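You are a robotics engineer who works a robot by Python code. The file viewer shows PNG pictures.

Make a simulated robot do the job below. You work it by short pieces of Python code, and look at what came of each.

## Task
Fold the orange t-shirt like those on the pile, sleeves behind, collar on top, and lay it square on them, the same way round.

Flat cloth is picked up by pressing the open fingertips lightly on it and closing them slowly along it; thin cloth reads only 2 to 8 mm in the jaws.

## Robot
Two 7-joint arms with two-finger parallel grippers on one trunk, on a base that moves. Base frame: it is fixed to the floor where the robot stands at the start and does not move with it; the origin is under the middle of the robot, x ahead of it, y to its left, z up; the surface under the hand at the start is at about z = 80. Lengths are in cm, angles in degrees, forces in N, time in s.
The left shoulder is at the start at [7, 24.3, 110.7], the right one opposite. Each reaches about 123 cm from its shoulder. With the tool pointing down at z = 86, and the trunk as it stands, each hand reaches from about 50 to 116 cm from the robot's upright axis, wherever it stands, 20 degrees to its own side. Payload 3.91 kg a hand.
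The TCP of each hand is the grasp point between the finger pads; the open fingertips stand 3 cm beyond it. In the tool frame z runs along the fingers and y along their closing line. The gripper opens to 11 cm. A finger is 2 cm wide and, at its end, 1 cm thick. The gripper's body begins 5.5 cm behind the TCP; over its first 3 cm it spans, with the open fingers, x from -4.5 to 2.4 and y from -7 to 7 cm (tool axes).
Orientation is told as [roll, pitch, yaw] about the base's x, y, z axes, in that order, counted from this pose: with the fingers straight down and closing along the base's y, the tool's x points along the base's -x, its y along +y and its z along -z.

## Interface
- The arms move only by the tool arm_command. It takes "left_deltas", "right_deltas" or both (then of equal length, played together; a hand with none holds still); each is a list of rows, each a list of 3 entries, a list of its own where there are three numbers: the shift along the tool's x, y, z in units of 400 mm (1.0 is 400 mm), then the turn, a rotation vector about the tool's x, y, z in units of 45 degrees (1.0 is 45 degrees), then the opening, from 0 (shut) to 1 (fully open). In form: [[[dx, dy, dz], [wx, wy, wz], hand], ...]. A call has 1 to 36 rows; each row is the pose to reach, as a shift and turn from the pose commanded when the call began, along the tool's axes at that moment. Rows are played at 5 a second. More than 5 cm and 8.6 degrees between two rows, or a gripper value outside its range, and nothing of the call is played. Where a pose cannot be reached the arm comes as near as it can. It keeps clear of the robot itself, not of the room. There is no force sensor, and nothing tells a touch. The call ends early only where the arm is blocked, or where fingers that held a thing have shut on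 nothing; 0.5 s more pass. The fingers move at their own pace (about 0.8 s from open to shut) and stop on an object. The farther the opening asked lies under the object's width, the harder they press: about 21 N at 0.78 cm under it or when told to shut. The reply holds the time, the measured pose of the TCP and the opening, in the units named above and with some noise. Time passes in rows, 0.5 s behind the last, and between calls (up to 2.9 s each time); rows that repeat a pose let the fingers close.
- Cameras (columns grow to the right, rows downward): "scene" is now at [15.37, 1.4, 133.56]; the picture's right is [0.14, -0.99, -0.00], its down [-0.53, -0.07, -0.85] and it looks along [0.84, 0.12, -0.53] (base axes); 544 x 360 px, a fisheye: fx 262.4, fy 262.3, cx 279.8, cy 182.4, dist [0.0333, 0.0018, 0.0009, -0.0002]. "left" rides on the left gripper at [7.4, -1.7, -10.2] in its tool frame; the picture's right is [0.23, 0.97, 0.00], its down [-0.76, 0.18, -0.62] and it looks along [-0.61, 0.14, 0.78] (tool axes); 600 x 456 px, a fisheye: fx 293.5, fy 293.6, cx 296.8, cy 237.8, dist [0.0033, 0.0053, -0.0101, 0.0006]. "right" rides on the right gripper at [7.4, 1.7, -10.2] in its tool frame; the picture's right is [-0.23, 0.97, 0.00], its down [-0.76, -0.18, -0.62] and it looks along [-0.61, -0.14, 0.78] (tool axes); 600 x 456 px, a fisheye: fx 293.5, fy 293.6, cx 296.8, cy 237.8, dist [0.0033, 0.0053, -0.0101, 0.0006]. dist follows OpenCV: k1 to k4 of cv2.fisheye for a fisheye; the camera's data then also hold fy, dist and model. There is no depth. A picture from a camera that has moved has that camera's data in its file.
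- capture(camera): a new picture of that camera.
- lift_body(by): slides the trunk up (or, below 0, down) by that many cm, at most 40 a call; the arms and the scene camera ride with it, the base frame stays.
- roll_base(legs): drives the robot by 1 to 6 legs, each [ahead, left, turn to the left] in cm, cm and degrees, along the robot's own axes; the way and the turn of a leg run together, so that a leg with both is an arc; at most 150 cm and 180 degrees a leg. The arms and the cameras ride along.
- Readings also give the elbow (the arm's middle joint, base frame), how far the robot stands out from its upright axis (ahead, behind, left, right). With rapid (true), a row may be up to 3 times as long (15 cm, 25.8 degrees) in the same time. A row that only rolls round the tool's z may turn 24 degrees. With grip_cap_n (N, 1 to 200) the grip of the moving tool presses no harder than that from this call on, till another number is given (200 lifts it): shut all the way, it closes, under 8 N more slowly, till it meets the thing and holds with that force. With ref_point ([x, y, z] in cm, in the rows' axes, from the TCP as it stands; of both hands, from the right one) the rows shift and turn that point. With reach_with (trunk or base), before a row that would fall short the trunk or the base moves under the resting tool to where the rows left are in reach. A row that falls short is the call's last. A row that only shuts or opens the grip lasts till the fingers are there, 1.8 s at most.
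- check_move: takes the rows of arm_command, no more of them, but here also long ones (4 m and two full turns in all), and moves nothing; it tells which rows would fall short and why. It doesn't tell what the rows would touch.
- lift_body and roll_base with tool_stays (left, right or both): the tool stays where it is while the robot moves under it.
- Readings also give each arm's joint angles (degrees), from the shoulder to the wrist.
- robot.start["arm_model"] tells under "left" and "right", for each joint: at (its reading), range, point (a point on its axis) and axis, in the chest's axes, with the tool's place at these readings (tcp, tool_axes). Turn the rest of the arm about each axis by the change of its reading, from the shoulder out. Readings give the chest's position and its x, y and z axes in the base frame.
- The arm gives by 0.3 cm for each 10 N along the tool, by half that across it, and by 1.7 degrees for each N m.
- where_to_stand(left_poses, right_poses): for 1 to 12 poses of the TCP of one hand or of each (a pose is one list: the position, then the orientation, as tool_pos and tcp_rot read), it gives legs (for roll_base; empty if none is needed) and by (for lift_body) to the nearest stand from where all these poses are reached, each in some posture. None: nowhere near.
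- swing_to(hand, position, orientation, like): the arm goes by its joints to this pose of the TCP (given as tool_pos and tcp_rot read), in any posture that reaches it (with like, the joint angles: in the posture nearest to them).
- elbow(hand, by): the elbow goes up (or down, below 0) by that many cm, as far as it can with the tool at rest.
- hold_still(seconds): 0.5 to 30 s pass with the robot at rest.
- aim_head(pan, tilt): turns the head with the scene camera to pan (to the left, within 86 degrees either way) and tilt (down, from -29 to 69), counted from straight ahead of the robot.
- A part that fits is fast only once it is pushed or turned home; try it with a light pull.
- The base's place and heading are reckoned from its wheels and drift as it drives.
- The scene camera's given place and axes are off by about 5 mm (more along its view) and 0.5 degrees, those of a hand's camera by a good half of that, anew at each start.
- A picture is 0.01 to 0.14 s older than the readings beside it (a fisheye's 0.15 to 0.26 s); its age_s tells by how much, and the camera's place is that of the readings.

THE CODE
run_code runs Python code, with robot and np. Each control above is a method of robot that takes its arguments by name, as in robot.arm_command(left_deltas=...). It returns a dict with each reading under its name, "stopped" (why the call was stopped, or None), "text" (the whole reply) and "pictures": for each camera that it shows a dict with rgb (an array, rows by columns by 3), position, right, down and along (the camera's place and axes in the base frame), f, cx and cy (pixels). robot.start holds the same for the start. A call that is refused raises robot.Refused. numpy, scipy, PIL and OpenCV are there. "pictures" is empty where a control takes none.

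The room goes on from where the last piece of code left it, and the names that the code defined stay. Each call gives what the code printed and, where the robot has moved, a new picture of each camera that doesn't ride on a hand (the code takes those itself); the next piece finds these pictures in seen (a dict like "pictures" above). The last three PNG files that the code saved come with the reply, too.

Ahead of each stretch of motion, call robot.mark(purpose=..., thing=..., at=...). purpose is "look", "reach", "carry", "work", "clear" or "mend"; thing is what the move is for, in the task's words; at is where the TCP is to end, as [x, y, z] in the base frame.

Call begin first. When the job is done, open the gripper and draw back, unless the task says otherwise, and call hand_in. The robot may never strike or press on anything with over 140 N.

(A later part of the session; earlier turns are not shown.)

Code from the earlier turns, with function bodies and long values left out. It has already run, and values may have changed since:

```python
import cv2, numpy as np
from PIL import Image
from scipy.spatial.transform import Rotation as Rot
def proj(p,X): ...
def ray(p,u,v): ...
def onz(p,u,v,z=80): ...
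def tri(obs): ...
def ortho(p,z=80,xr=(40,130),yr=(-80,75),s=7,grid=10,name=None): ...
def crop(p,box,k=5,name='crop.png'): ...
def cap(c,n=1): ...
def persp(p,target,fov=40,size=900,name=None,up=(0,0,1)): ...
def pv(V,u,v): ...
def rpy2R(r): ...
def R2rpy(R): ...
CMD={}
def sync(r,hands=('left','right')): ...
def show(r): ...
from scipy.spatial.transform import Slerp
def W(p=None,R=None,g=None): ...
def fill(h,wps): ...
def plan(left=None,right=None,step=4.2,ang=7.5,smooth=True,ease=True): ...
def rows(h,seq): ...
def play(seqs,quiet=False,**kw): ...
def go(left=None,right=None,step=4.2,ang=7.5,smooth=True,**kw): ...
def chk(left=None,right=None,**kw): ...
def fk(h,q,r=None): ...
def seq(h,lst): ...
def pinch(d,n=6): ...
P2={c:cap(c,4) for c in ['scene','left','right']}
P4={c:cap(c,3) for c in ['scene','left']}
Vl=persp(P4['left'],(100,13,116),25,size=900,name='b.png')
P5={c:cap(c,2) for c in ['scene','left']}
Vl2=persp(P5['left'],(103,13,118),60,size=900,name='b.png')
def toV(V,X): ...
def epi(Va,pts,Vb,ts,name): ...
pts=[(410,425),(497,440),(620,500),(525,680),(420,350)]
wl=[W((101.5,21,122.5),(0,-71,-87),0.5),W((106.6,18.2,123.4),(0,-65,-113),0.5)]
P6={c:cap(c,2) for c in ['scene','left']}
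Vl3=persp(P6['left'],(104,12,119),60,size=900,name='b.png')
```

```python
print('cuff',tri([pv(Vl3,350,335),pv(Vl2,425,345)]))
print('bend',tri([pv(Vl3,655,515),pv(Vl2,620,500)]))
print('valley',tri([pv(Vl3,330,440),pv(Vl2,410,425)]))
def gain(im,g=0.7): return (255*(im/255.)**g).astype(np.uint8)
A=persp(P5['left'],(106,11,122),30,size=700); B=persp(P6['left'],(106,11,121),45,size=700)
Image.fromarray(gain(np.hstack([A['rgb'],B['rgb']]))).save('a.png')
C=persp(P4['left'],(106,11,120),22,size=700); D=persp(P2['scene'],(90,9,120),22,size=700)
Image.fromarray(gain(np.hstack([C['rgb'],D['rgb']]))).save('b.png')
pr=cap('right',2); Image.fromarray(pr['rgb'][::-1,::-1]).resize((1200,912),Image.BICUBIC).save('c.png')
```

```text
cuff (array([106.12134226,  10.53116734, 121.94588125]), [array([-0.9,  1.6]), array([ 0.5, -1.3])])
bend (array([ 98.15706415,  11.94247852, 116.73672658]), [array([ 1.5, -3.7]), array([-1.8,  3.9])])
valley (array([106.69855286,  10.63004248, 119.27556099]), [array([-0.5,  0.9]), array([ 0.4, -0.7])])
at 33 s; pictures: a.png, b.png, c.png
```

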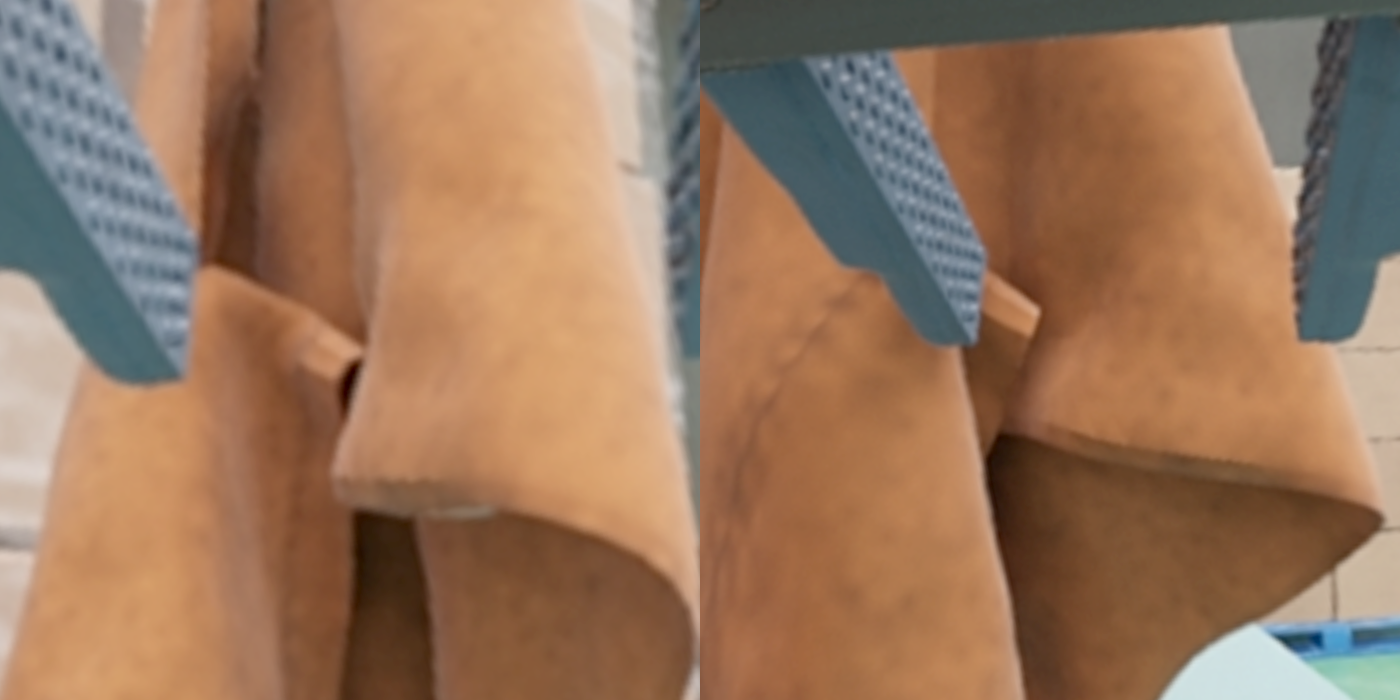

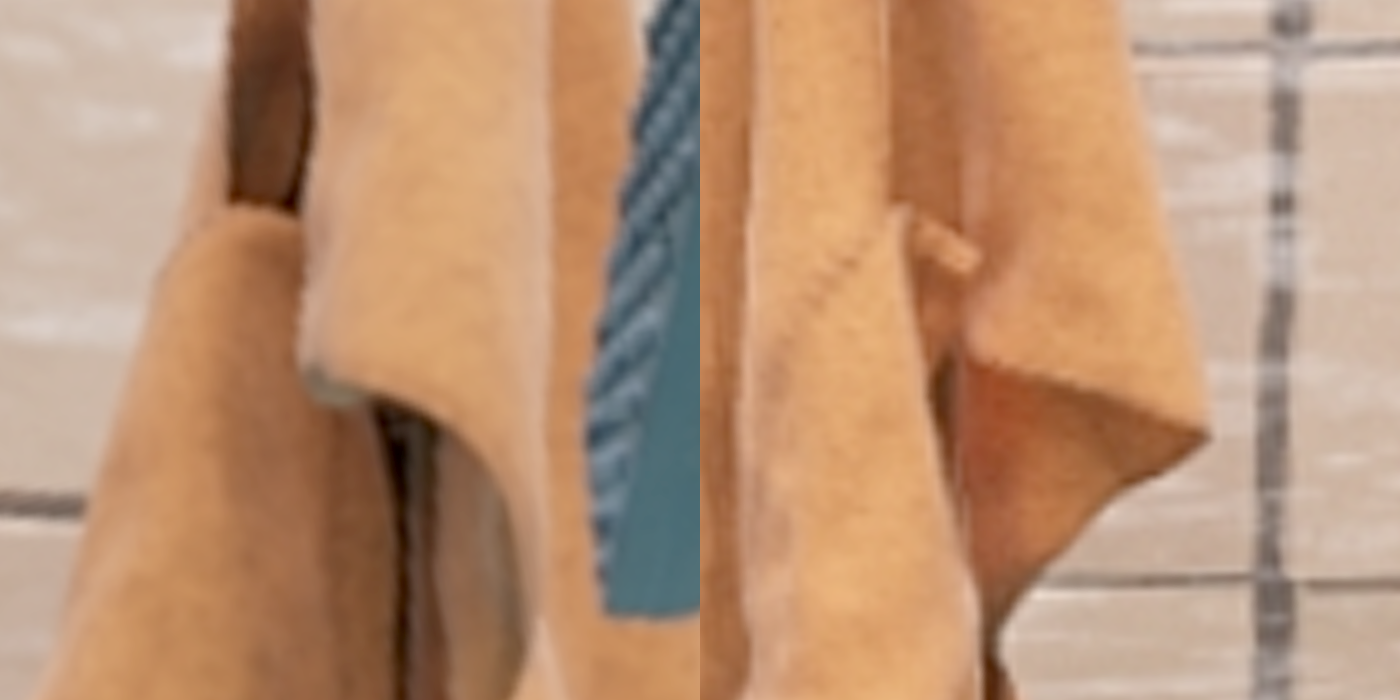

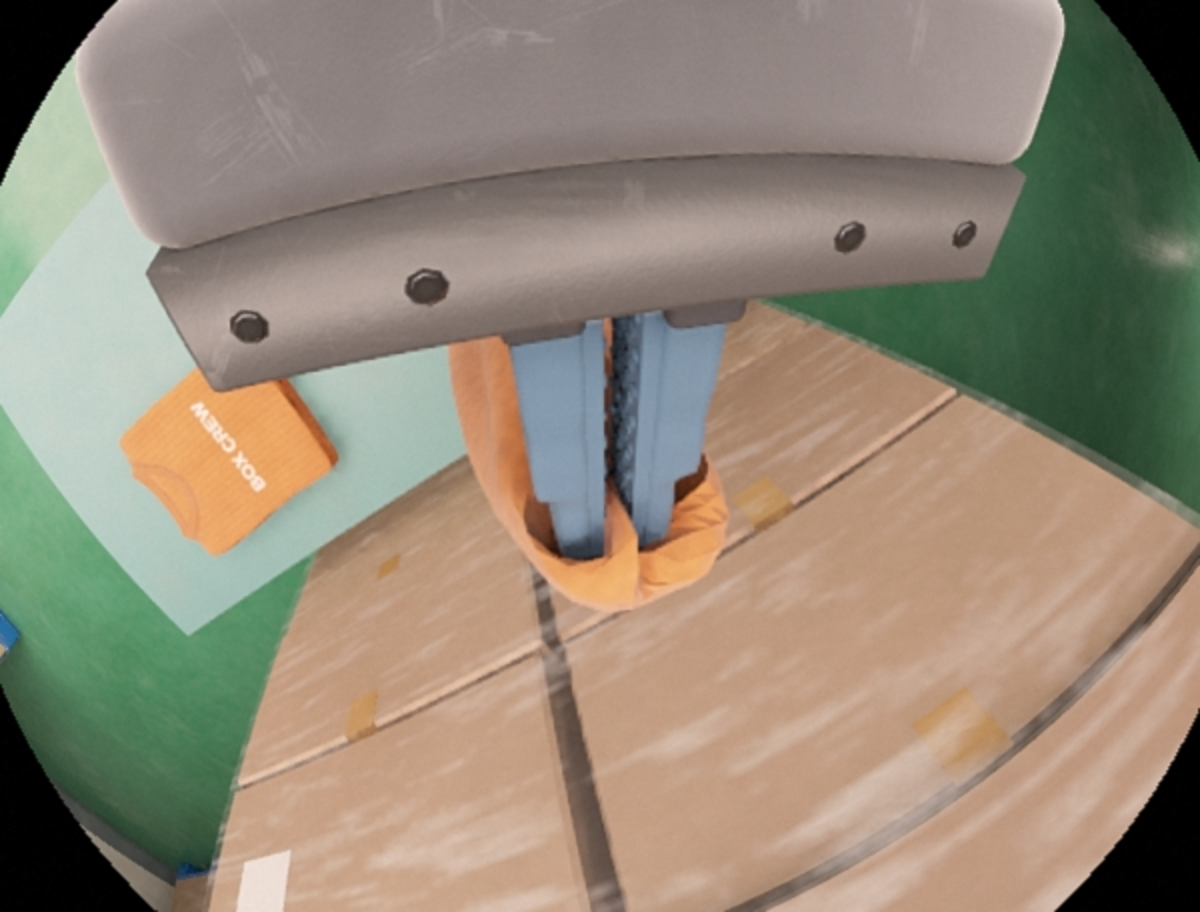

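```python
PILEPIC=pr
robot.mark(purpose='reach',thing='shoulder of the orange t-shirt',at=[98,31,111])
wl=[W((104,28,119),(0,-68,-100),0.55),W((98,32,111.5),(0,-70,-85),0.6)]
wr=[W((104,8.5,160),(0,62,-192)),W((99,8,160),(0,62,-168))]
chk(left=wl,right=wr)
r=go(left=wl,right=wr,step=3,ang=4.5)
```

```text
7 every row is in reach
t 36.5 stopped None
  left [97.97, 32.03, 111.53] [-0.1, -70.1, -84.8] open 6.69 q [80.2, 53.1, -67.8, 97.8, 136.6, -53.7, -53.1] elb [57.5, 80.0, 106.3]
  right [98.9, 8.02, 160.1] [-0.2, 62.0, -168.5] open 0.45 q [137.3, 28.7, -93.3, 80.6, -94.6, 69.3, 46.0] elb [55.8, -32.5, 146.8]
  base [15.17, 14.37, -0.3] chest [16.44, 14.84, 110.77]
at 37 s; pictures: scene
```

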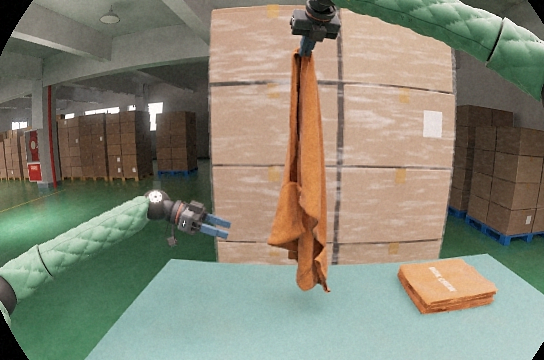

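```python
P7={c:cap(c,2) for c in ['scene','left']}
Vl=persp(P7['left'],(100,16,108),70,size=900,name='b.png')
Vs=persp(P7['scene'],(100,14,110),36,size=900,name='a.png')
ortho(PILEPIC,85.5,(85,135),(-72,-22),18,5,'c.png');
```

```text
at 38 s; pictures: b.png, a.png, c.png
```

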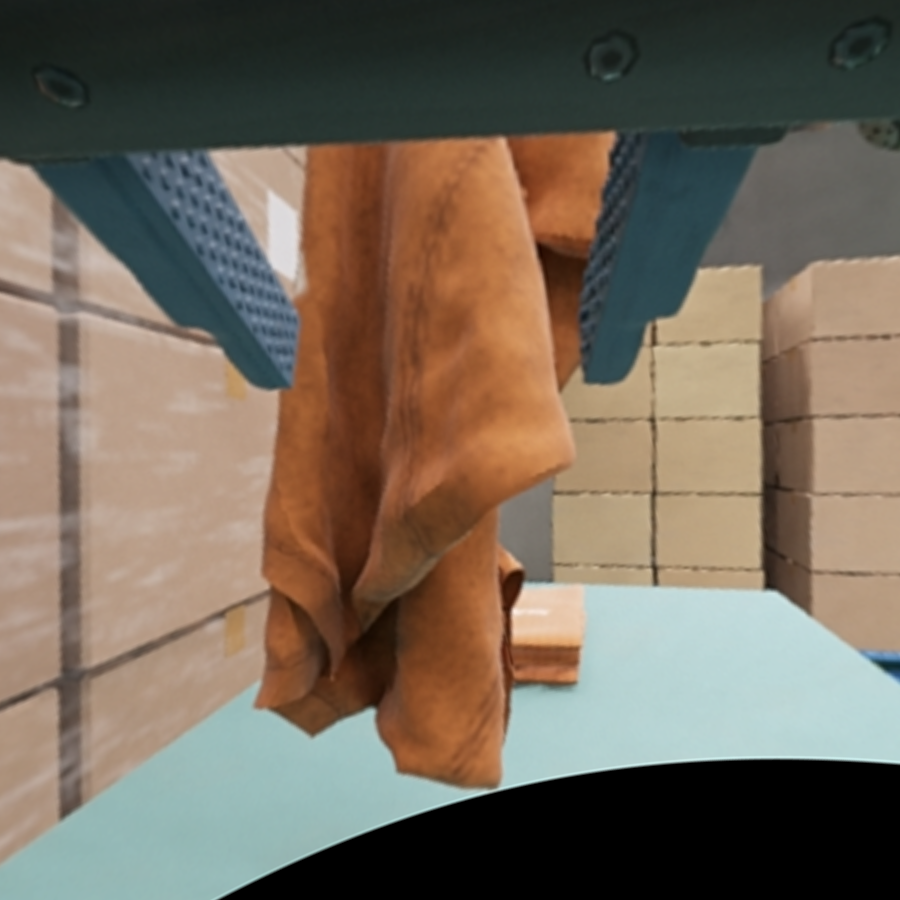

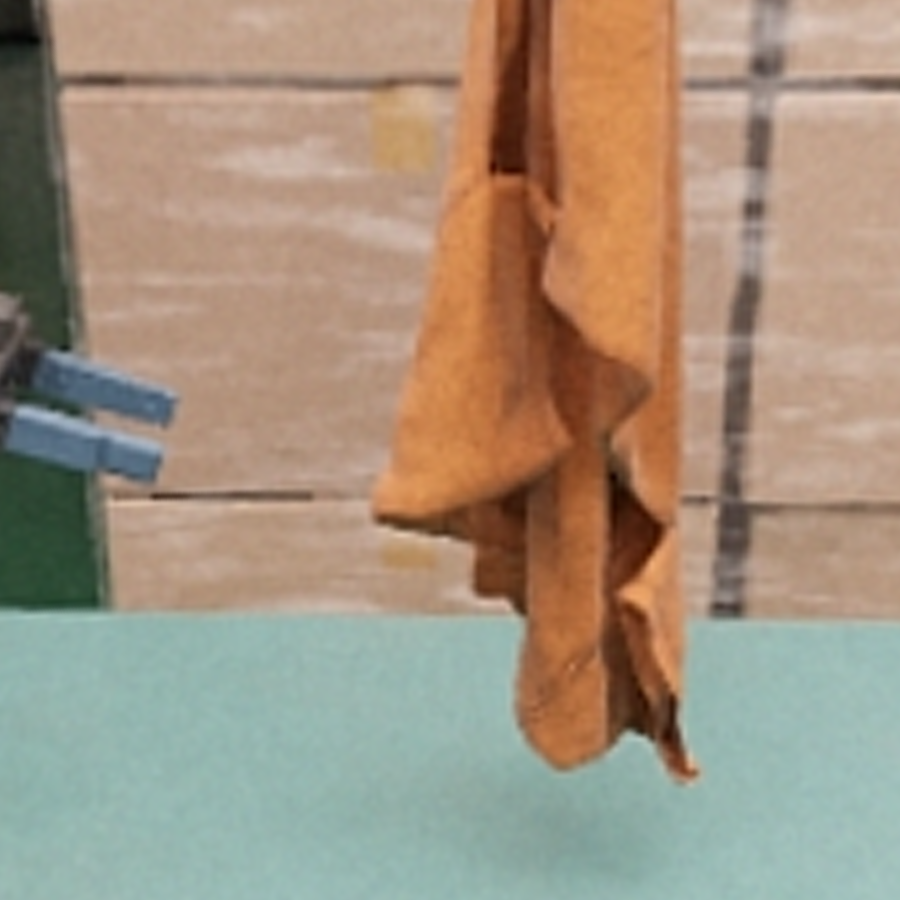

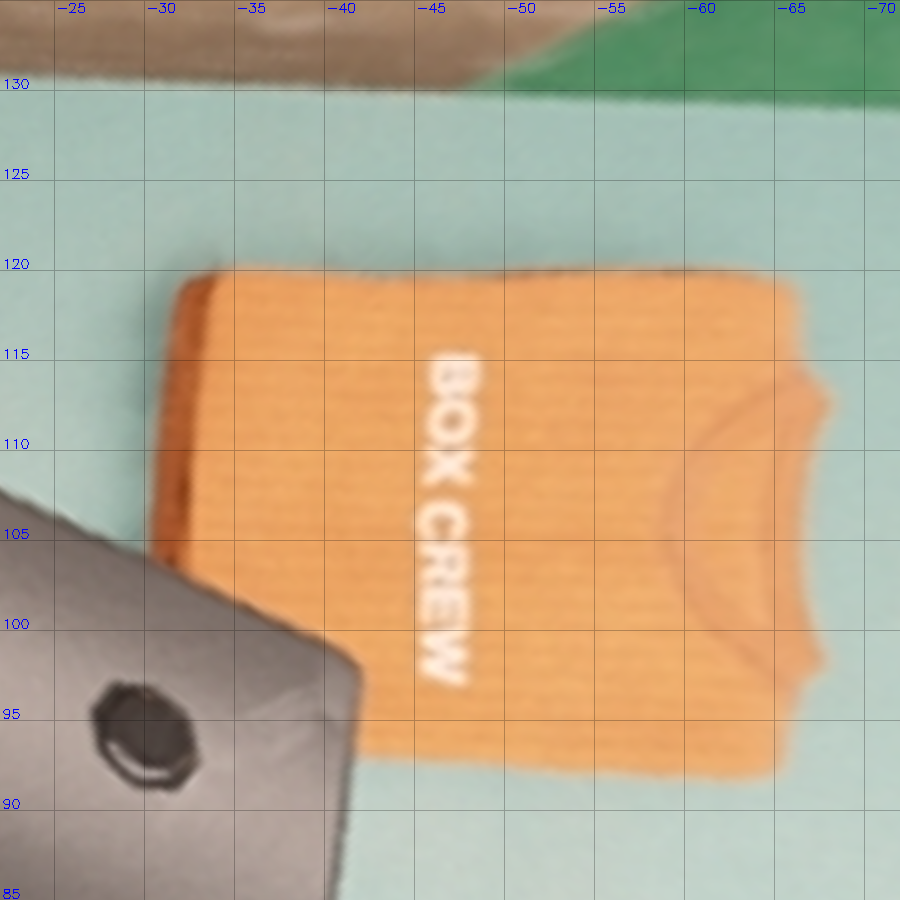

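```python
Vl=persp(P7['left'],(100,17,106),45,size=900)
epi(Vs,[(374,512),(470,537),(570,447),(490,176),(430,530),(475,590)],Vl,range(66,92,2),'b.png')
for u,v in [(374,512),(470,537),(570,447),(490,176),(430,530),(475,590)]:
    d=ray(*pv(Vs,u,v)); print([np.round(Vs['position']+t*d,1) for t in (70,74,78,82)])
```

```text
[array([ 95.1,  17.9, 108.6]), array([ 98.8,  18.1, 107. ]), array([102.4,  18.2, 105.3]), array([106. ,  18.4, 103.7])]
[array([ 94.6,  13.1, 107.4]), array([ 98.2,  13. , 105.7]), array([101.8,  12.9, 104. ]), array([105.5,  12.7, 102.3])]
[array([ 96.1,   8. , 111.7]), array([ 99.8,   7.6, 110.2]), array([103.5,   7.2, 108.7]), array([107.2,   6.8, 107.3])]
[array([100.1,  12. , 124.6]), array([104. ,  11.9, 123.8]), array([108. ,  11.7, 123.1]), array([111.9,  11.5, 122.4])]
[array([ 94.8,  15.1, 107.7]), array([ 98.4,  15.1, 106. ]), array([102. ,  15.1, 104.4]), array([105.7,  15.1, 102.7])]
[array([ 93.4,  12.8, 105. ]), array([ 97. ,  12.7, 103.2]), array([100.5,  12.6, 101.3]), array([104.1,  12.5,  99.5])]
at 38 s; pictures: b.png
```

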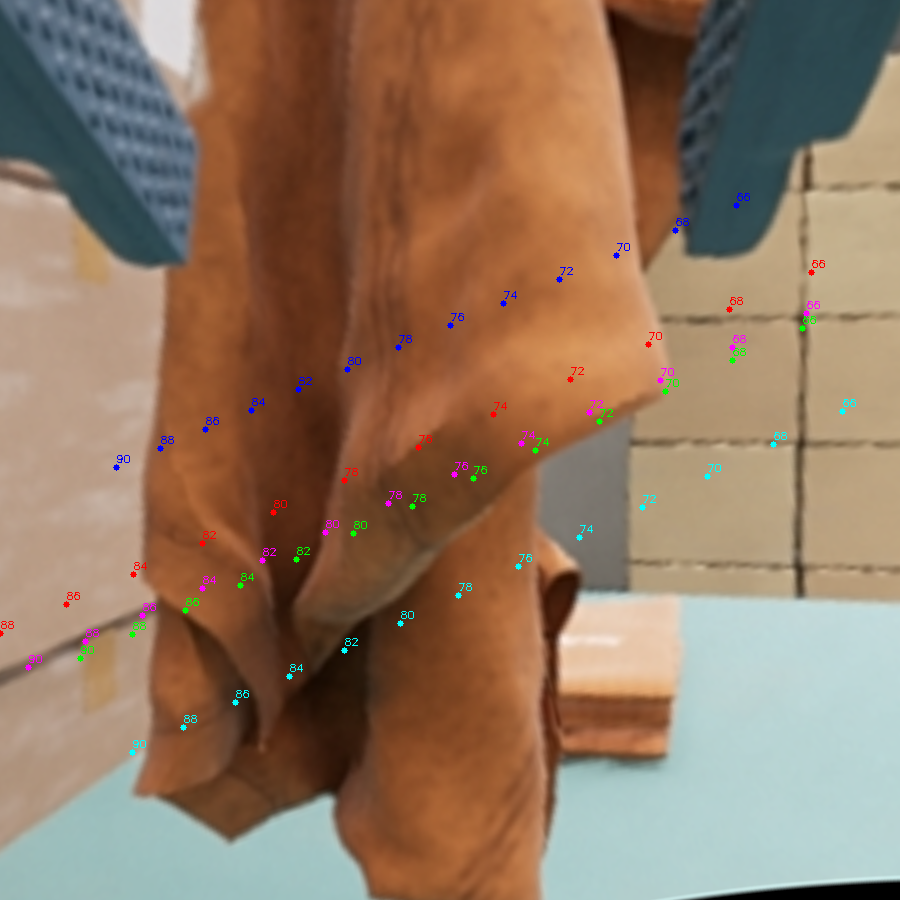

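```python
robot.mark(purpose='reach',thing='shoulder of the orange t-shirt',at=[99.5,14.3,105])
wl=[W((92.5,27,106.5),(0,-84,-60),0.5),W((91.5,20.4,104),(0,-96,-38),0.4)]
chk(left=wl)
r=go(left=wl)
P8={c:cap(c,2) for c in ['scene','left']}
Vl2=persp(P8['left'],(101,13,105),55,size=900,name='b.png')
Vs2=persp(P8['scene'],(100,14,108),26,size=900,name='a.png')
```

```text
8 every row is in reach
t 40.5 stopped None
  left [91.43, 20.41, 104.12] [-177.4, -84.1, 139.4] open 4.41 q [114.8, 43.5, -129.4, 125.8, 145.3, 49.8, -45.2] elb [60.9, 73.9, 125.8]
  right [98.86, 8.02, 160.11] [-0.3, 62.0, -168.5] open 0.45 q [137.3, 28.5, -93.3, 80.3, -94.5, 69.4, 45.9] elb [55.8, -32.3, 146.8]
  base [15.17, 14.38, -0.3] chest [16.41, 14.74, 110.6]
at 41 s; pictures: scene, b.png, a.png
```

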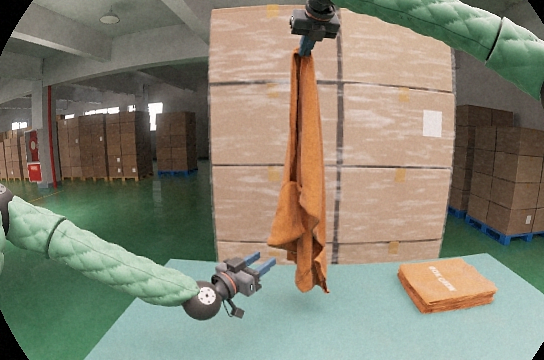

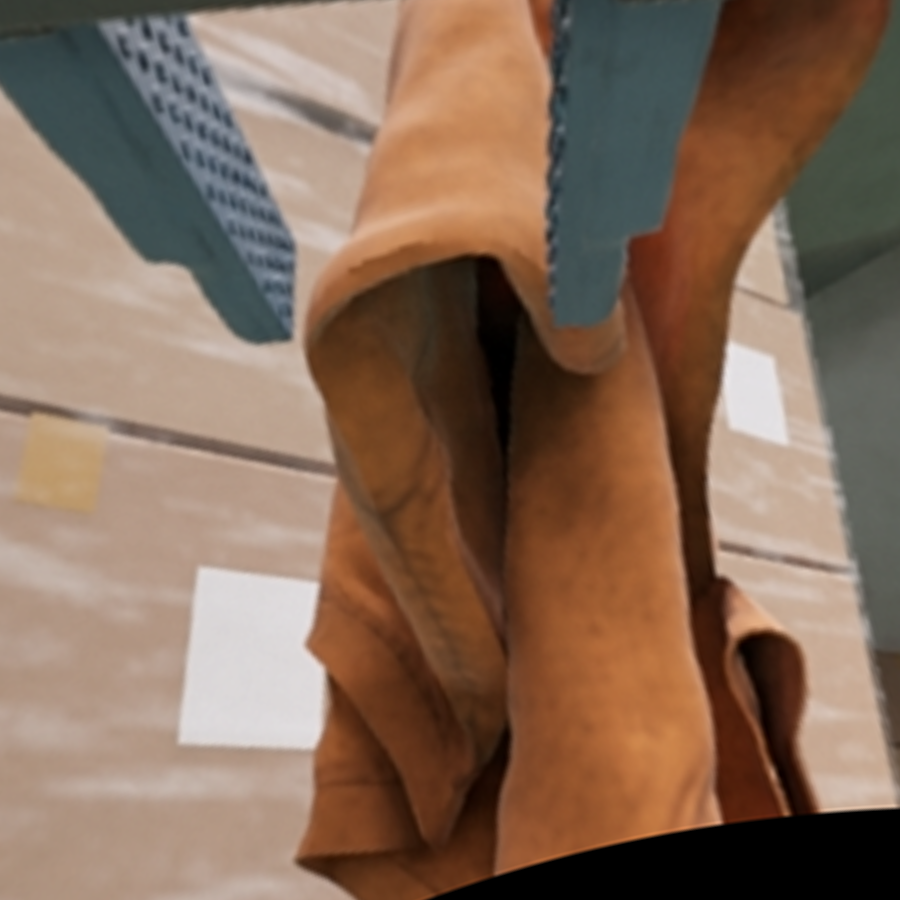

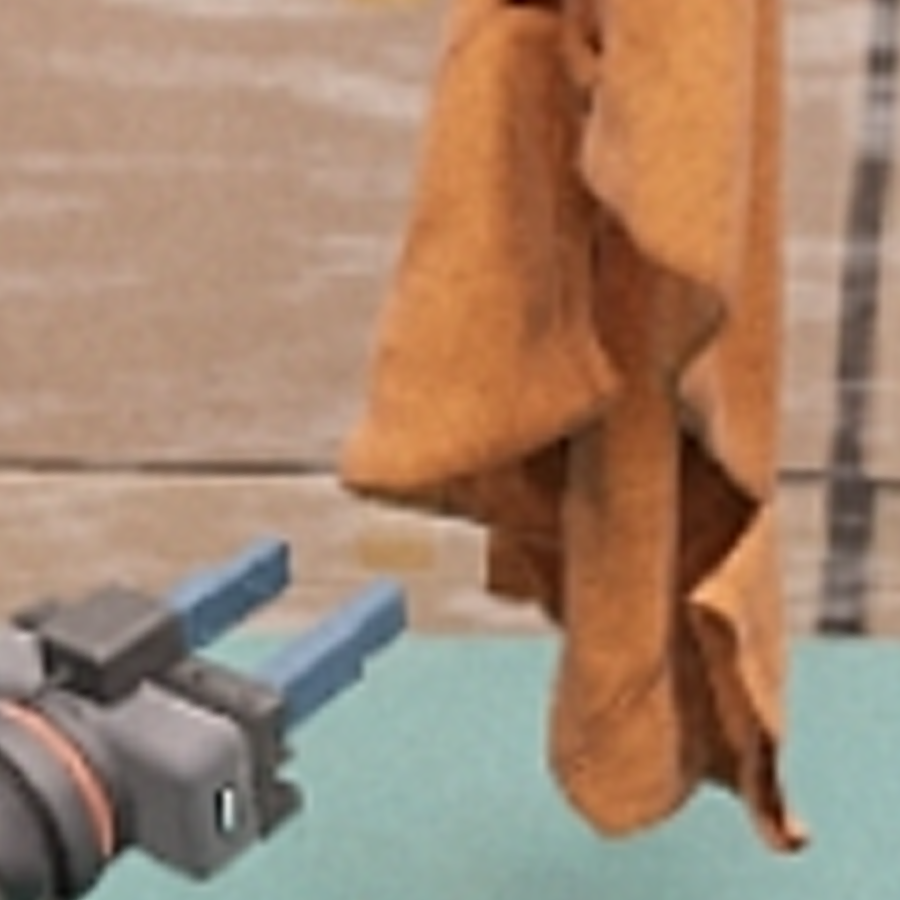

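```python
print('shoulder',tri([pv(Vl2,385,518),pv(Vl,428,552)]))
print('neck',tri([pv(Vl2,440,848),pv(Vl,262,750)]))
print('neck2',tri([pv(Vl2,297,860),pv(Vl,135,795)]))
print('collar',tri([pv(Vl2,308,643),pv(Vl,143,572)]))
epi(Vl2,[(385,518),(310,340),(440,480),(510,480),(480,740),(450,245)],Vl,range(12,30),'b.png')
for u,v in [(385,518),(310,340),(440,480),(510,480),(480,740),(450,245)]:
    d=ray(*pv(Vl2,u,v)); print([np.round(Vl2['position']+t*d,1) for t in (16,20,22,24,26)])
```

```text
shoulder (array([101.07138908,  14.81738393, 102.87664415]), [array([-1.4,  1.4]), array([ 1., -1.])])
neck (array([107.99698654,   8.85961409,  94.97201241]), [array([ 0.7, -0.7]), array([-0.4,  0.6])])
neck2 (array([110.99975363,  12.31844623,  94.58014855]), [array([ 1.1, -0.8]), array([-0.6,  0.9])])
collar (array([110.62529243,  12.44725957, 101.55718228]), [array([-1. ,  0.9]), array([ 0.8, -0.9])])
[array([ 96.4,  17.5, 100.9]), array([ 99.7,  15.7, 102.2]), array([101.3,  14.7, 102.8]), array([103. ,  13.8, 103.5]), array([104.7,  12.9, 104.1])]
[array([ 95.8,  19.4, 103.8]), array([ 99. ,  18.1, 105.8]), array([100.6,  17.4, 106.8]), array([102.2,  16.8, 107.8]), array([103.8,  16.1, 108.8])]
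[array([ 95.6,  16.7, 101.6]), array([ 98.8,  14.7, 103. ]), array([100.3,  13.7, 103.8]), array([101.9,  12.7, 104.5]), array([103.5,  11.7, 105.2])]
[array([ 94.9,  15.7, 101.5]), array([ 97.9,  13.4, 103. ]), array([ 99.3,  12.3, 103.7]), array([100.8,  11.1, 104.5]), array([102.3,  10. , 105.2])]
[array([96.1, 15.6, 97.1]), array([99.4, 13.3, 97.4]), array([101. ,  12.1,  97.6]), array([102.6,  11. ,  97.8]), array([104.3,   9.8,  97.9])]
[array([ 93.8,  17.7, 105.3]), array([ 96.5,  16. , 107.7]), array([ 97.8,  15.1, 108.9]), array([ 99.1,  14.2, 110.1]), array([100.5,  13.3, 111.3])]
at 41 s; pictures: b.png
```

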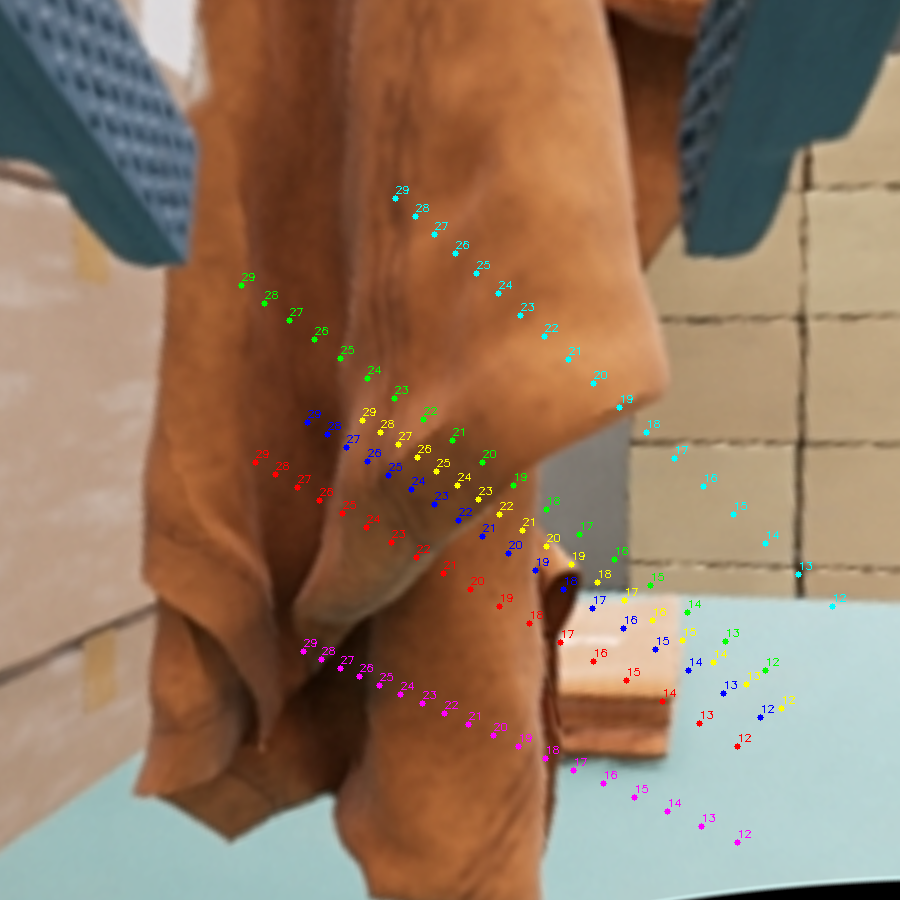

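```python
robot.mark(purpose='reach',thing='shoulder of the orange t-shirt',at=[100.4,15.7,103.5])
wl=[W((95.6,20.2,101.8),(0,-106,-44),0.4),W((100.4,15.7,103.5),(0,-108,-45),0.4)]
chk(left=wl)
r=go(left=wl,step=2.5)
P9={c:cap(c,2) for c in ['scene','left']}
Vl3=persp(P9['left'],(101.5,14.5,104),60,size=900,name='b.png')
Vs3=persp(P9['scene'],(100,14,108),26,size=900,name='a.png')
```

```text
4 every row is in reach
t 43.1 stopped None
  left [100.38, 15.67, 103.57] [-180.0, -71.8, 134.8] open 4.41 q [101.2, 38.7, -118.0, 109.5, 122.3, 47.0, -30.4] elb [66.3, 70.0, 117.5]
  right [98.85, 7.97, 160.12] [-0.3, 62.0, -168.5] open 0.45 q [137.4, 28.5, -93.2, 80.2, -94.4, 69.5, 45.9] elb [55.7, -32.3, 146.7]
  base [15.17, 14.38, -0.3] chest [16.46, 14.73, 110.5]
at 43 s; pictures: scene, b.png, a.png
```

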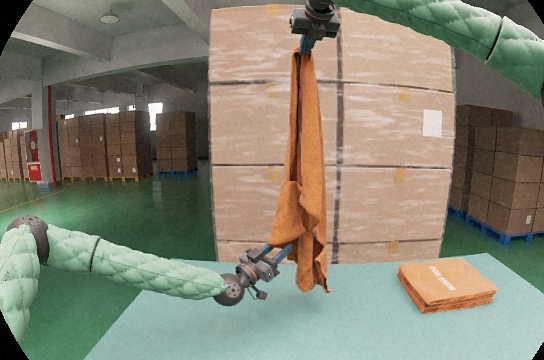

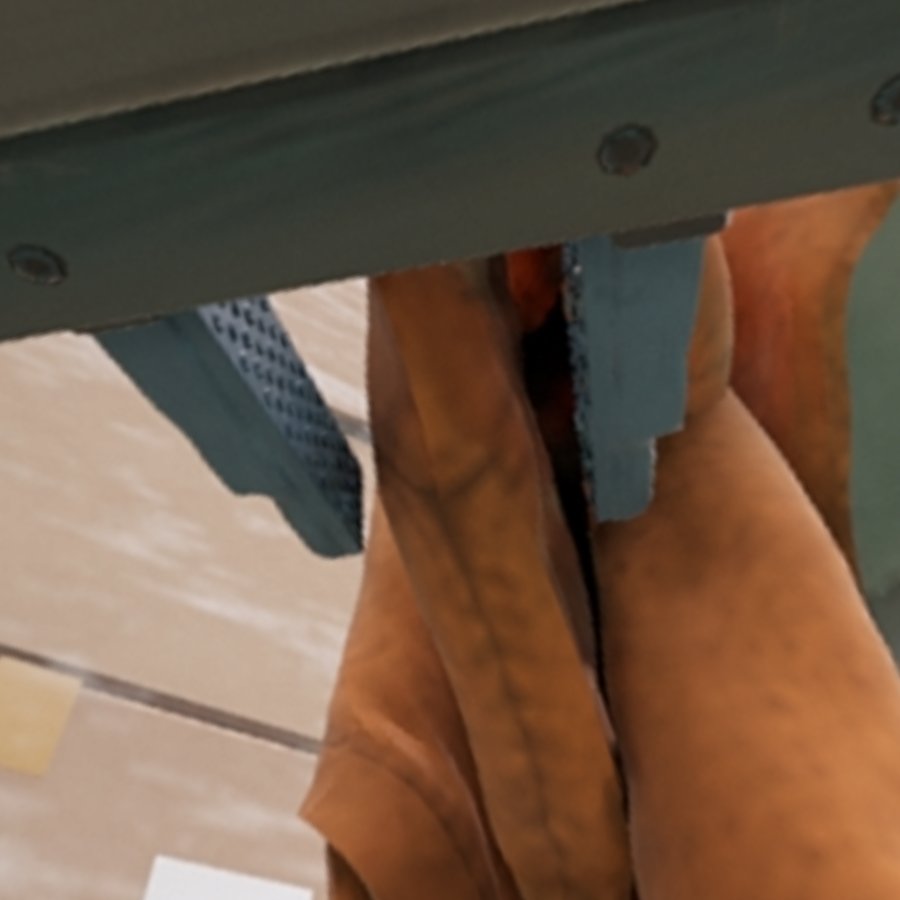

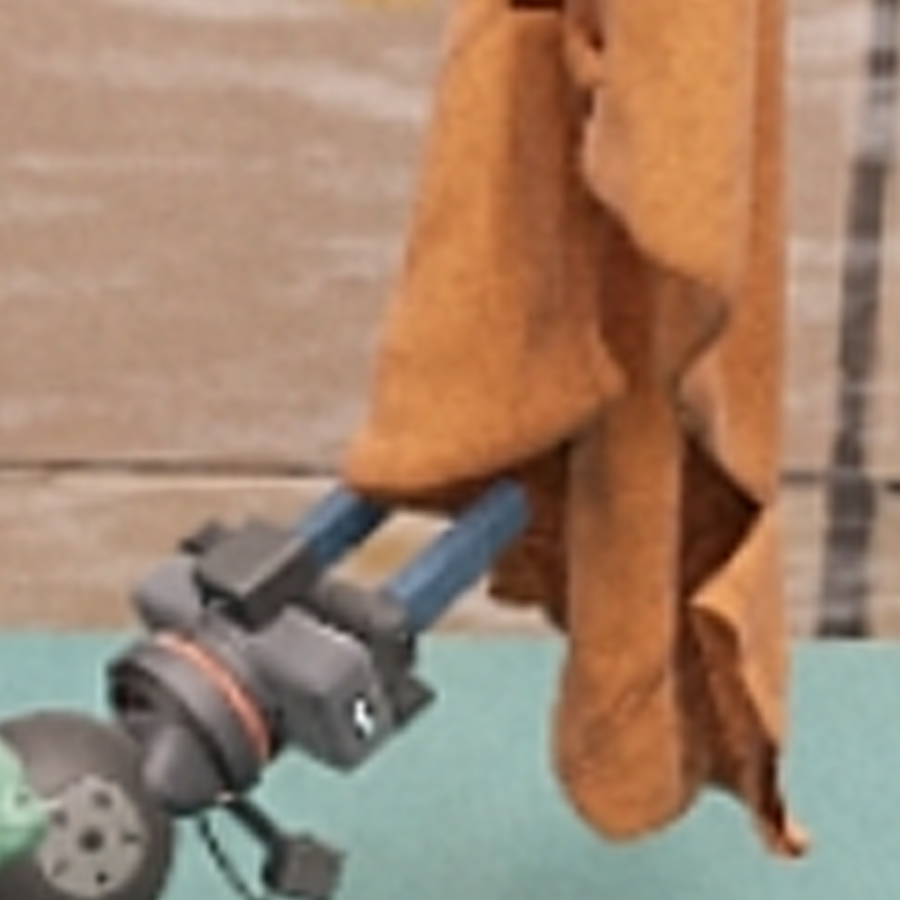

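```python
X,e=tri([pv(Vl2,385,518),pv(Vl,428,552),pv(Vl3,435,492)]); print(X,e)
print('in tool',CMD['left'][1].T@(X-CMD['left'][0]))
X,e=tri([pv(Vl,428,552),pv(Vl3,435,492)]); print(X,e,CMD['left'][1].T@(X-CMD['left'][0]))
```

```text
[101.25188208  14.76493618 102.82396961] [array([-0.4,  0.2]), array([ 2.7, -1. ]), array([-5.2,  3.1])]
in tool [ 1.0334051  -0.05881837  0.99281358]
[101.24961094  14.74686479 102.8381479 ] [array([ 2.6, -0.9]), array([-5.5,  3. ])] [ 1.02337323 -0.07320271  1.00782056]
at 43 s; pictures: none, as the robot has not moved
```

```python
p,R,g=CMD['left']; p2=p+R@np.array([-1.1,0,0.3])
r=play({'left':[[p2,R,g],[p2,R,0.25],[p2,R,0.1],[p2,R,0],[p2,R,0]]})
pl=cap('left',1); persp(pl,(101.5,14.5,104),70,size=800,name='b.png');
```

```text
t 49.9 stopped None
  left [100.3, 15.67, 104.73] [-179.2, -71.9, 134.1] open 0.3 q [101.9, 39.0, -117.4, 109.9, 123.6, 46.2, -30.8] elb [66.1, 70.2, 118.0]
  right [98.89, 7.95, 160.1] [-0.3, 62.0, -168.6] open 0.45 q [137.4, 28.5, -93.2, 80.2, -94.4, 69.5, 45.8] elb [55.7, -32.3, 146.7]
  base [15.17, 14.37, -0.3] chest [16.47, 14.71, 110.5]
at 50 s; pictures: scene, b.png
```

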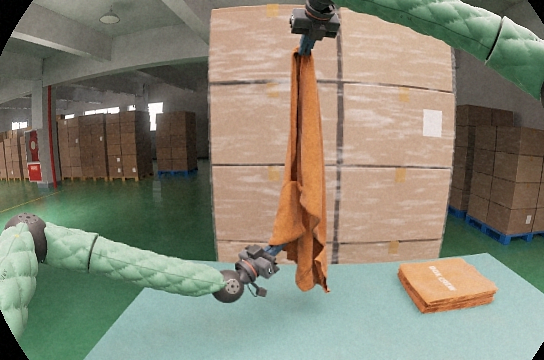

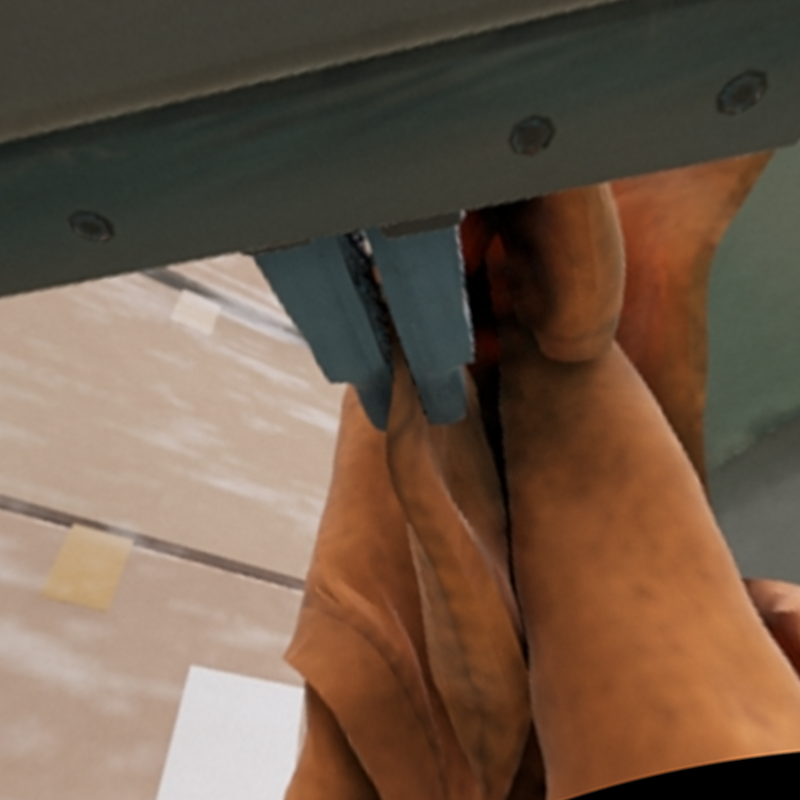

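```python
def tip(h): return CMD[h][0]+3*CMD[h][1][:,2]
def T(tp,R,g=None):
    R=rpy2R(R) if np.shape(R)==(3,) else R
    return [np.array(tp,float)-3*R[:,2],R,g]
tl,tr=tip('left'),tip('right'); c0=(tl+tr)/2; d0=(tl-tr); L0=np.linalg.norm(d0); print(tl,tr,L0)
a0=np.arctan2(d0[2],d0[1]); c1=np.array([88,18,142.])
sl=Slerp([0,1],Rot.from_matrix([CMD['left'][1],rpy2R((0,-35,-90))])); sr=Slerp([0,1],Rot.from_matrix([CMD['right'][1],rpy2R((0,35,-90))]))
wl=[];wr=[]
for s,L in zip((.25,.5,.75,1),(52,52,53,54.5)):
    a=a0*(1-s); c=c0+(c1-c0)*s; d=np.array([0,np.cos(a),np.sin(a)])*L/2
    wl.append(T(c+d,sl(s).as_matrix())); wr.append(T(c-d,sr(s).as_matrix()))
chk(left=wl,right=wr)
```

```text
[102.37888628  13.72111372 105.56591825] [101.59095921   8.55072538 158.59158531] 53.28297206502766
13 every row is in reach
at 50 s; pictures: scene
```

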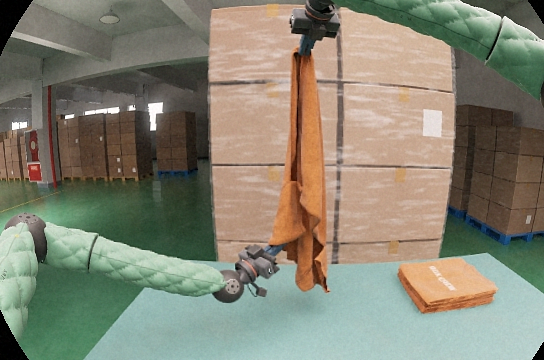

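```python
robot.mark(purpose='work',thing='orange t-shirt (spread it between the hands)',at=[88,47,144.5])
r=go(left=wl,right=wr,step=3.5,ang=6)
```

```text
t 54.6 stopped None
  left [88.13, 46.94, 144.45] [0.2, -34.9, -90.2] open 0.3 q [147.1, 48.7, -120.6, 81.6, -27.4, 91.0, 124.3] elb [44.8, 77.4, 141.6]
  right [88.03, -10.98, 144.44] [0.0, 35.1, -90.2] open 0.45 q [119.1, 47.7, -76.4, 83.8, -46.8, 98.5, -35.8] elb [55.8, -47.3, 130.4]
  base [15.17, 14.37, -0.3] chest [16.35, 14.69, 110.55]
at 55 s; pictures: scene
```

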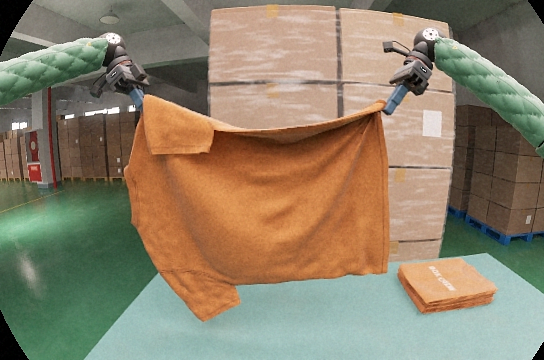

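```python
P10={c:cap(c,3) for c in ['scene','left','right']}
Vs=persp(P10['scene'],(88,17,118),75,size=1100,name='a.png')
Image.fromarray(np.hstack([P10['left']['rgb'],P10['right']['rgb']])).save('b.png')
```

```text
at 57 s; pictures: a.png, b.png
```

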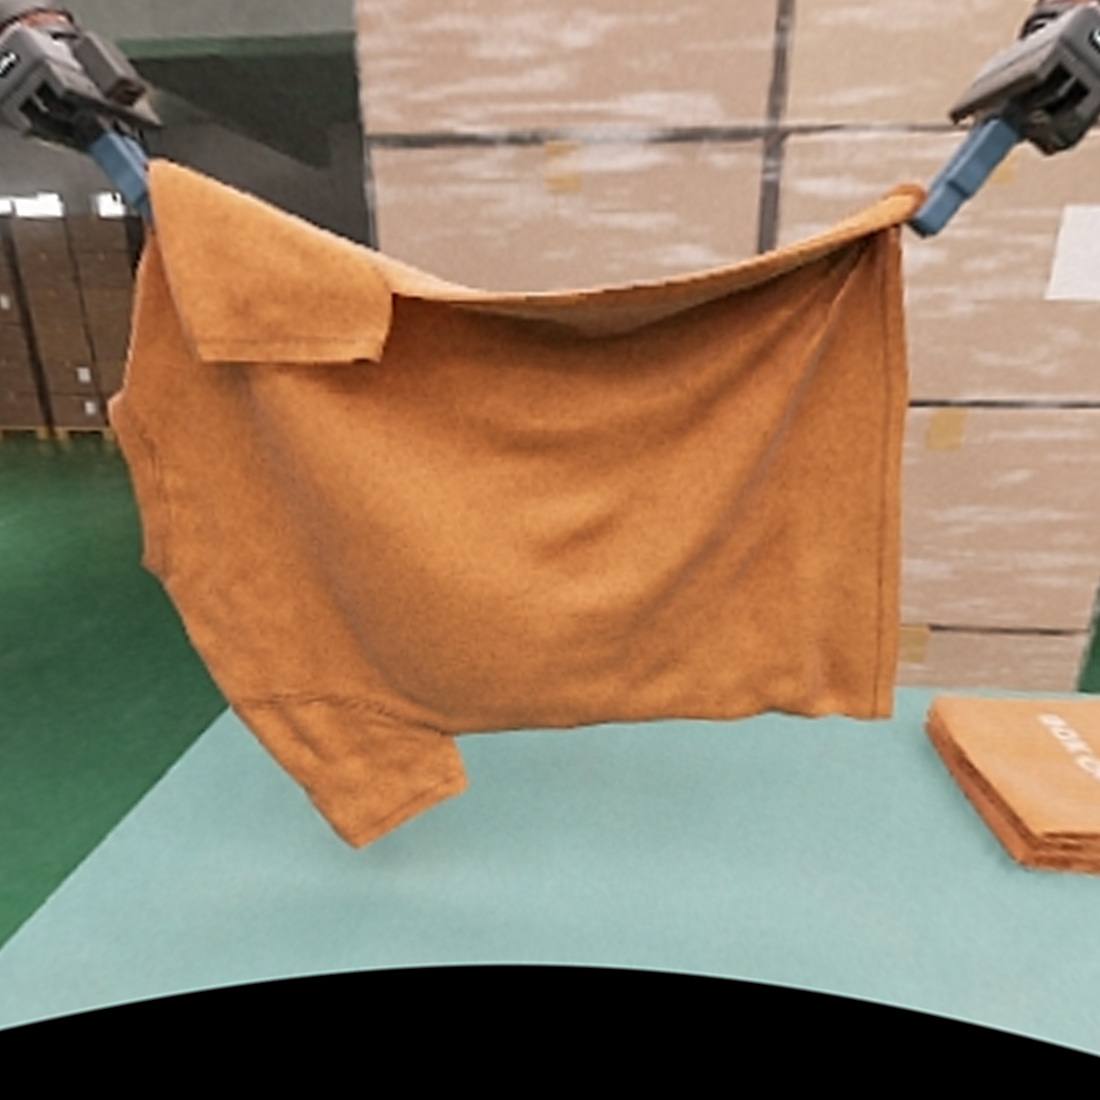

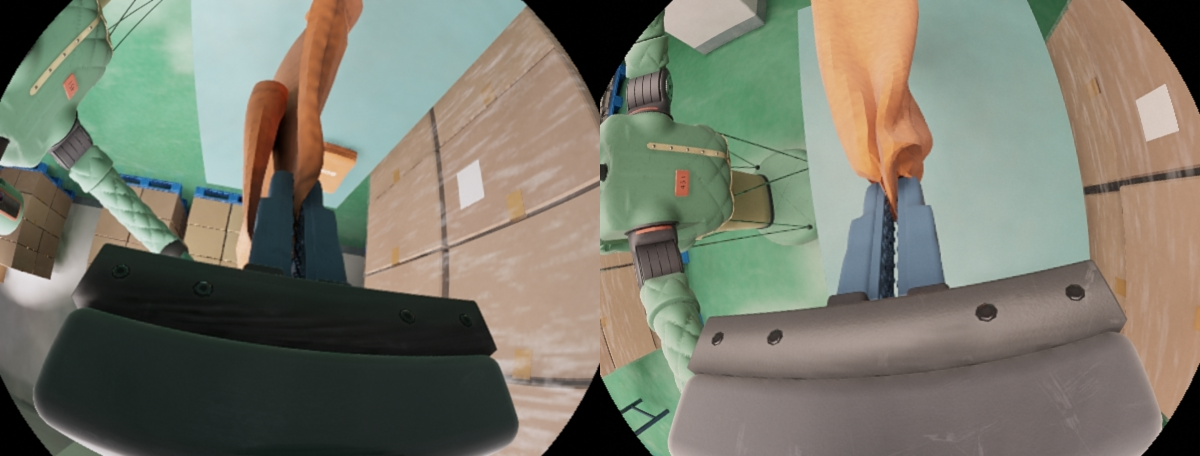

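```python
def onx(o,x):
    p=o[0]; d=ray(*o); return p['position']+d*(x-p['position'][0])/d[0]
for nm,uv in dict(hem_top=(900,228),hem_low=(892,718),armpit=(455,735),cuff_lo=(466,790),cuff_hi=(357,848),sh=(235,708),neck1=(143,568),neck2=(110,405),grip=(152,230),sag=(530,293),cuffA=(200,360),cuffB=(381,361)).items():
    print(nm,onx(pv(Vs,*uv),88).round(1))
```

```text
hem_top [ 88.   -8.  142.6]
hem_low [ 88.  -13.4 102.7]
armpit [88.  25.8 99.9]
cuff_lo [88.  25.  93.9]
cuff_hi [88.  36.  86.7]
sh [ 88.   46.1 102.2]
neck1 [ 88.   52.2 115.9]
neck2 [ 88.   52.4 129.8]
grip [ 88.   46.6 142.7]
sag [ 88.   18.5 138.2]
cuffA [ 88.   44.4 133.3]
cuffB [ 88.   30.1 133.3]
at 57 s; pictures: none, as the robot has not moved
```

```python
yl,yr=46.2,-10.1
def both(x,z,t=35,xl=None,zl=None): return T((x if xl is None else xl,yl,z if zl is None else zl),(0,-t,-90)),T((x,yr,z),(0,t,-90))
pathA=[both(74,140.5,40),both(63,138,45)]
wl=[a for a,b in pathA]; wr=[b for a,b in pathA]
a=2.5;x0=65
pathB=[both(69,134.5,43)]
for s in (52,44,36,28,21,16):
    pathB.append(both(x0+56-s+a*np.arcsinh(s/a),80.5+np.hypot(s,a)-a,25+18*(s-16)/40))
print([np.round(b[0],1) for a_,b in pathB])
chk(left=wl+[a_ for a_,b in pathB],right=wr+[b for a_,b in pathB])
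```

```text
[array([ 69. , -12.1, 136.7]), array([ 78.3, -12.1, 132.3]), array([ 85.9, -11.9, 124.4]), array([ 93.4, -11.8, 116.6]), array([100.8, -11.6, 108.7]), array([107.1, -11.5, 101.8]), array([111.4, -11.4,  96.9])]
24 every row is in reach
at 57 s; pictures: scene
```

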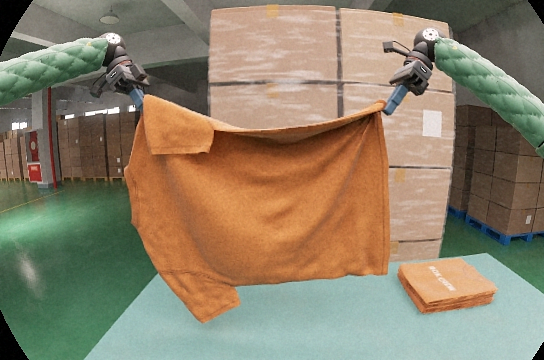

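```python
robot.mark(purpose='work',thing='orange t-shirt (lay it flat, face down)',at=[111.4,47.5,96.9])
robot.aim_head(pan=0,tilt=36)
r=go(left=wl+[a_ for a_,b in pathB],right=wr+[b for a_,b in pathB],step=3.2)
P11={c:cap(c,3) for c in ['scene','left','right']}
ortho(P11['scene'],80.5,(55,135),(-35,70),10,10,'a.png')
Image.fromarray(np.hstack([P11['left']['rgb'],P11['right']['rgb']])).save('b.png')
```

```text
t 65.3 stopped None
  left [111.39, 47.46, 96.96] [0.0, -25.0, -90.0] open 0.3 q [109.2, 41.4, -119.5, 70.3, -46.7, 70.4, 107.2] elb [63.5, 72.1, 122.9]
  right [111.36, -11.41, 96.95] [0.3, 25.0, -89.8] open 0.45 q [93.4, 40.7, -90.6, 72.2, -66.9, 78.9, -60.6] elb [65.5, -42.2, 113.1]
  base [15.17, 14.37, -0.3] chest [16.6, 14.68, 110.52]
at 66 s; pictures: scene, a.png, b.png
```

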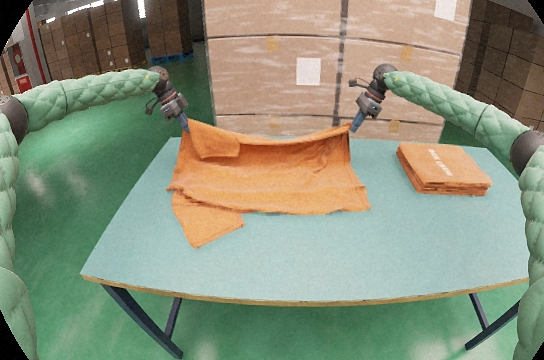

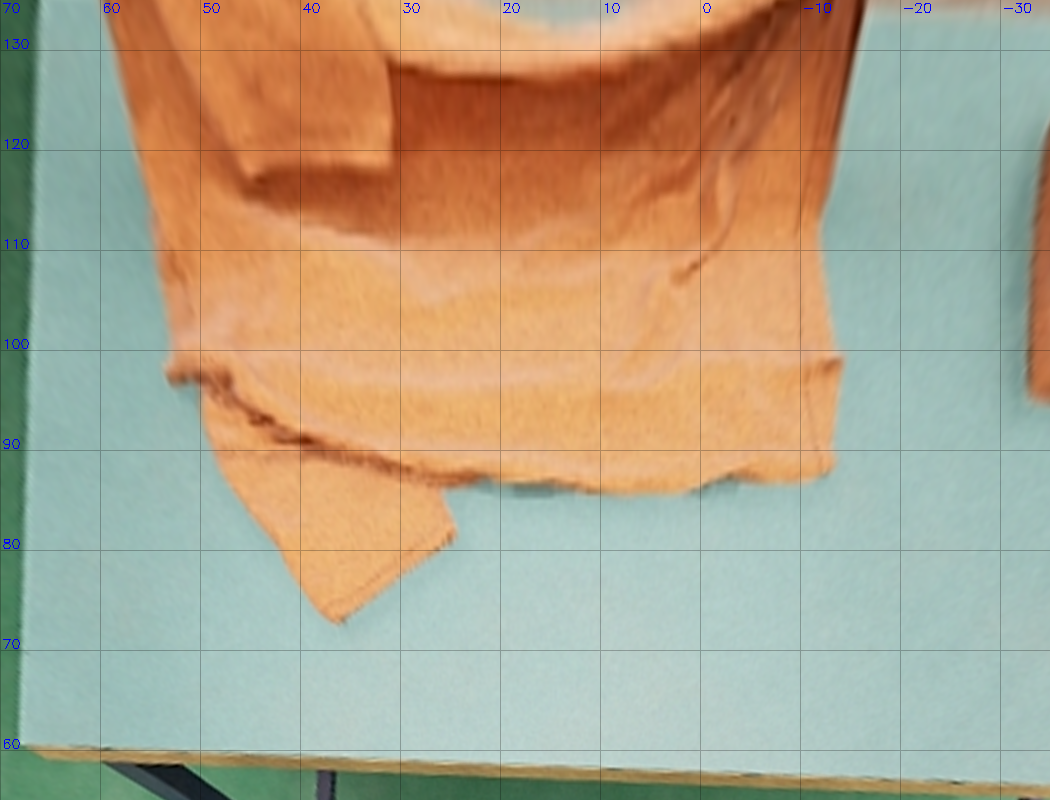

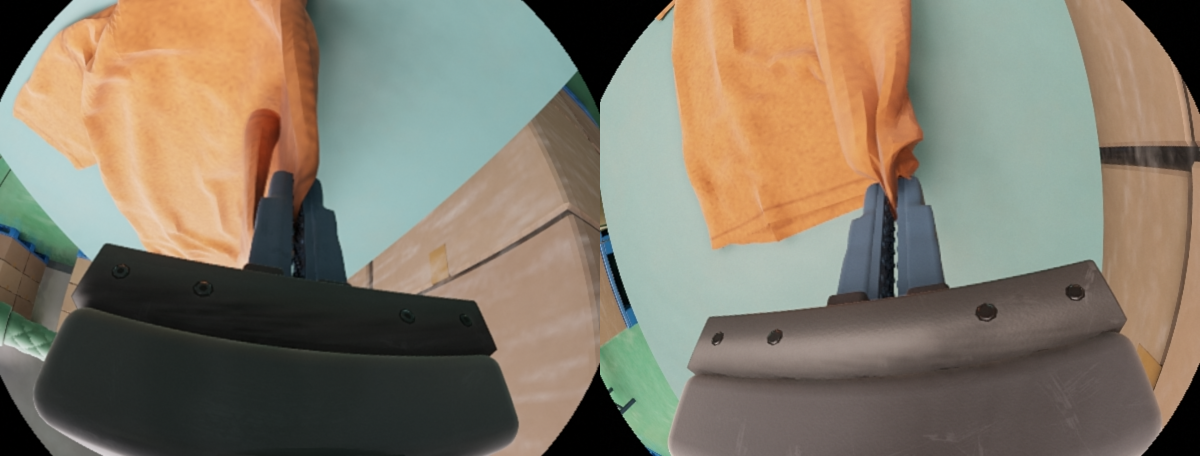

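```python
ortho(P11['left'],81,(68,122),(0,60),18,10,'a.png')
ortho(P11['right'],81,(68,122),(-20,40),18,10,'b.png')
persp(P11['scene'],(98,20,82),62,size=1200,name='c.png');
```

```text
at 66 s; pictures: a.png, b.png, c.png
```

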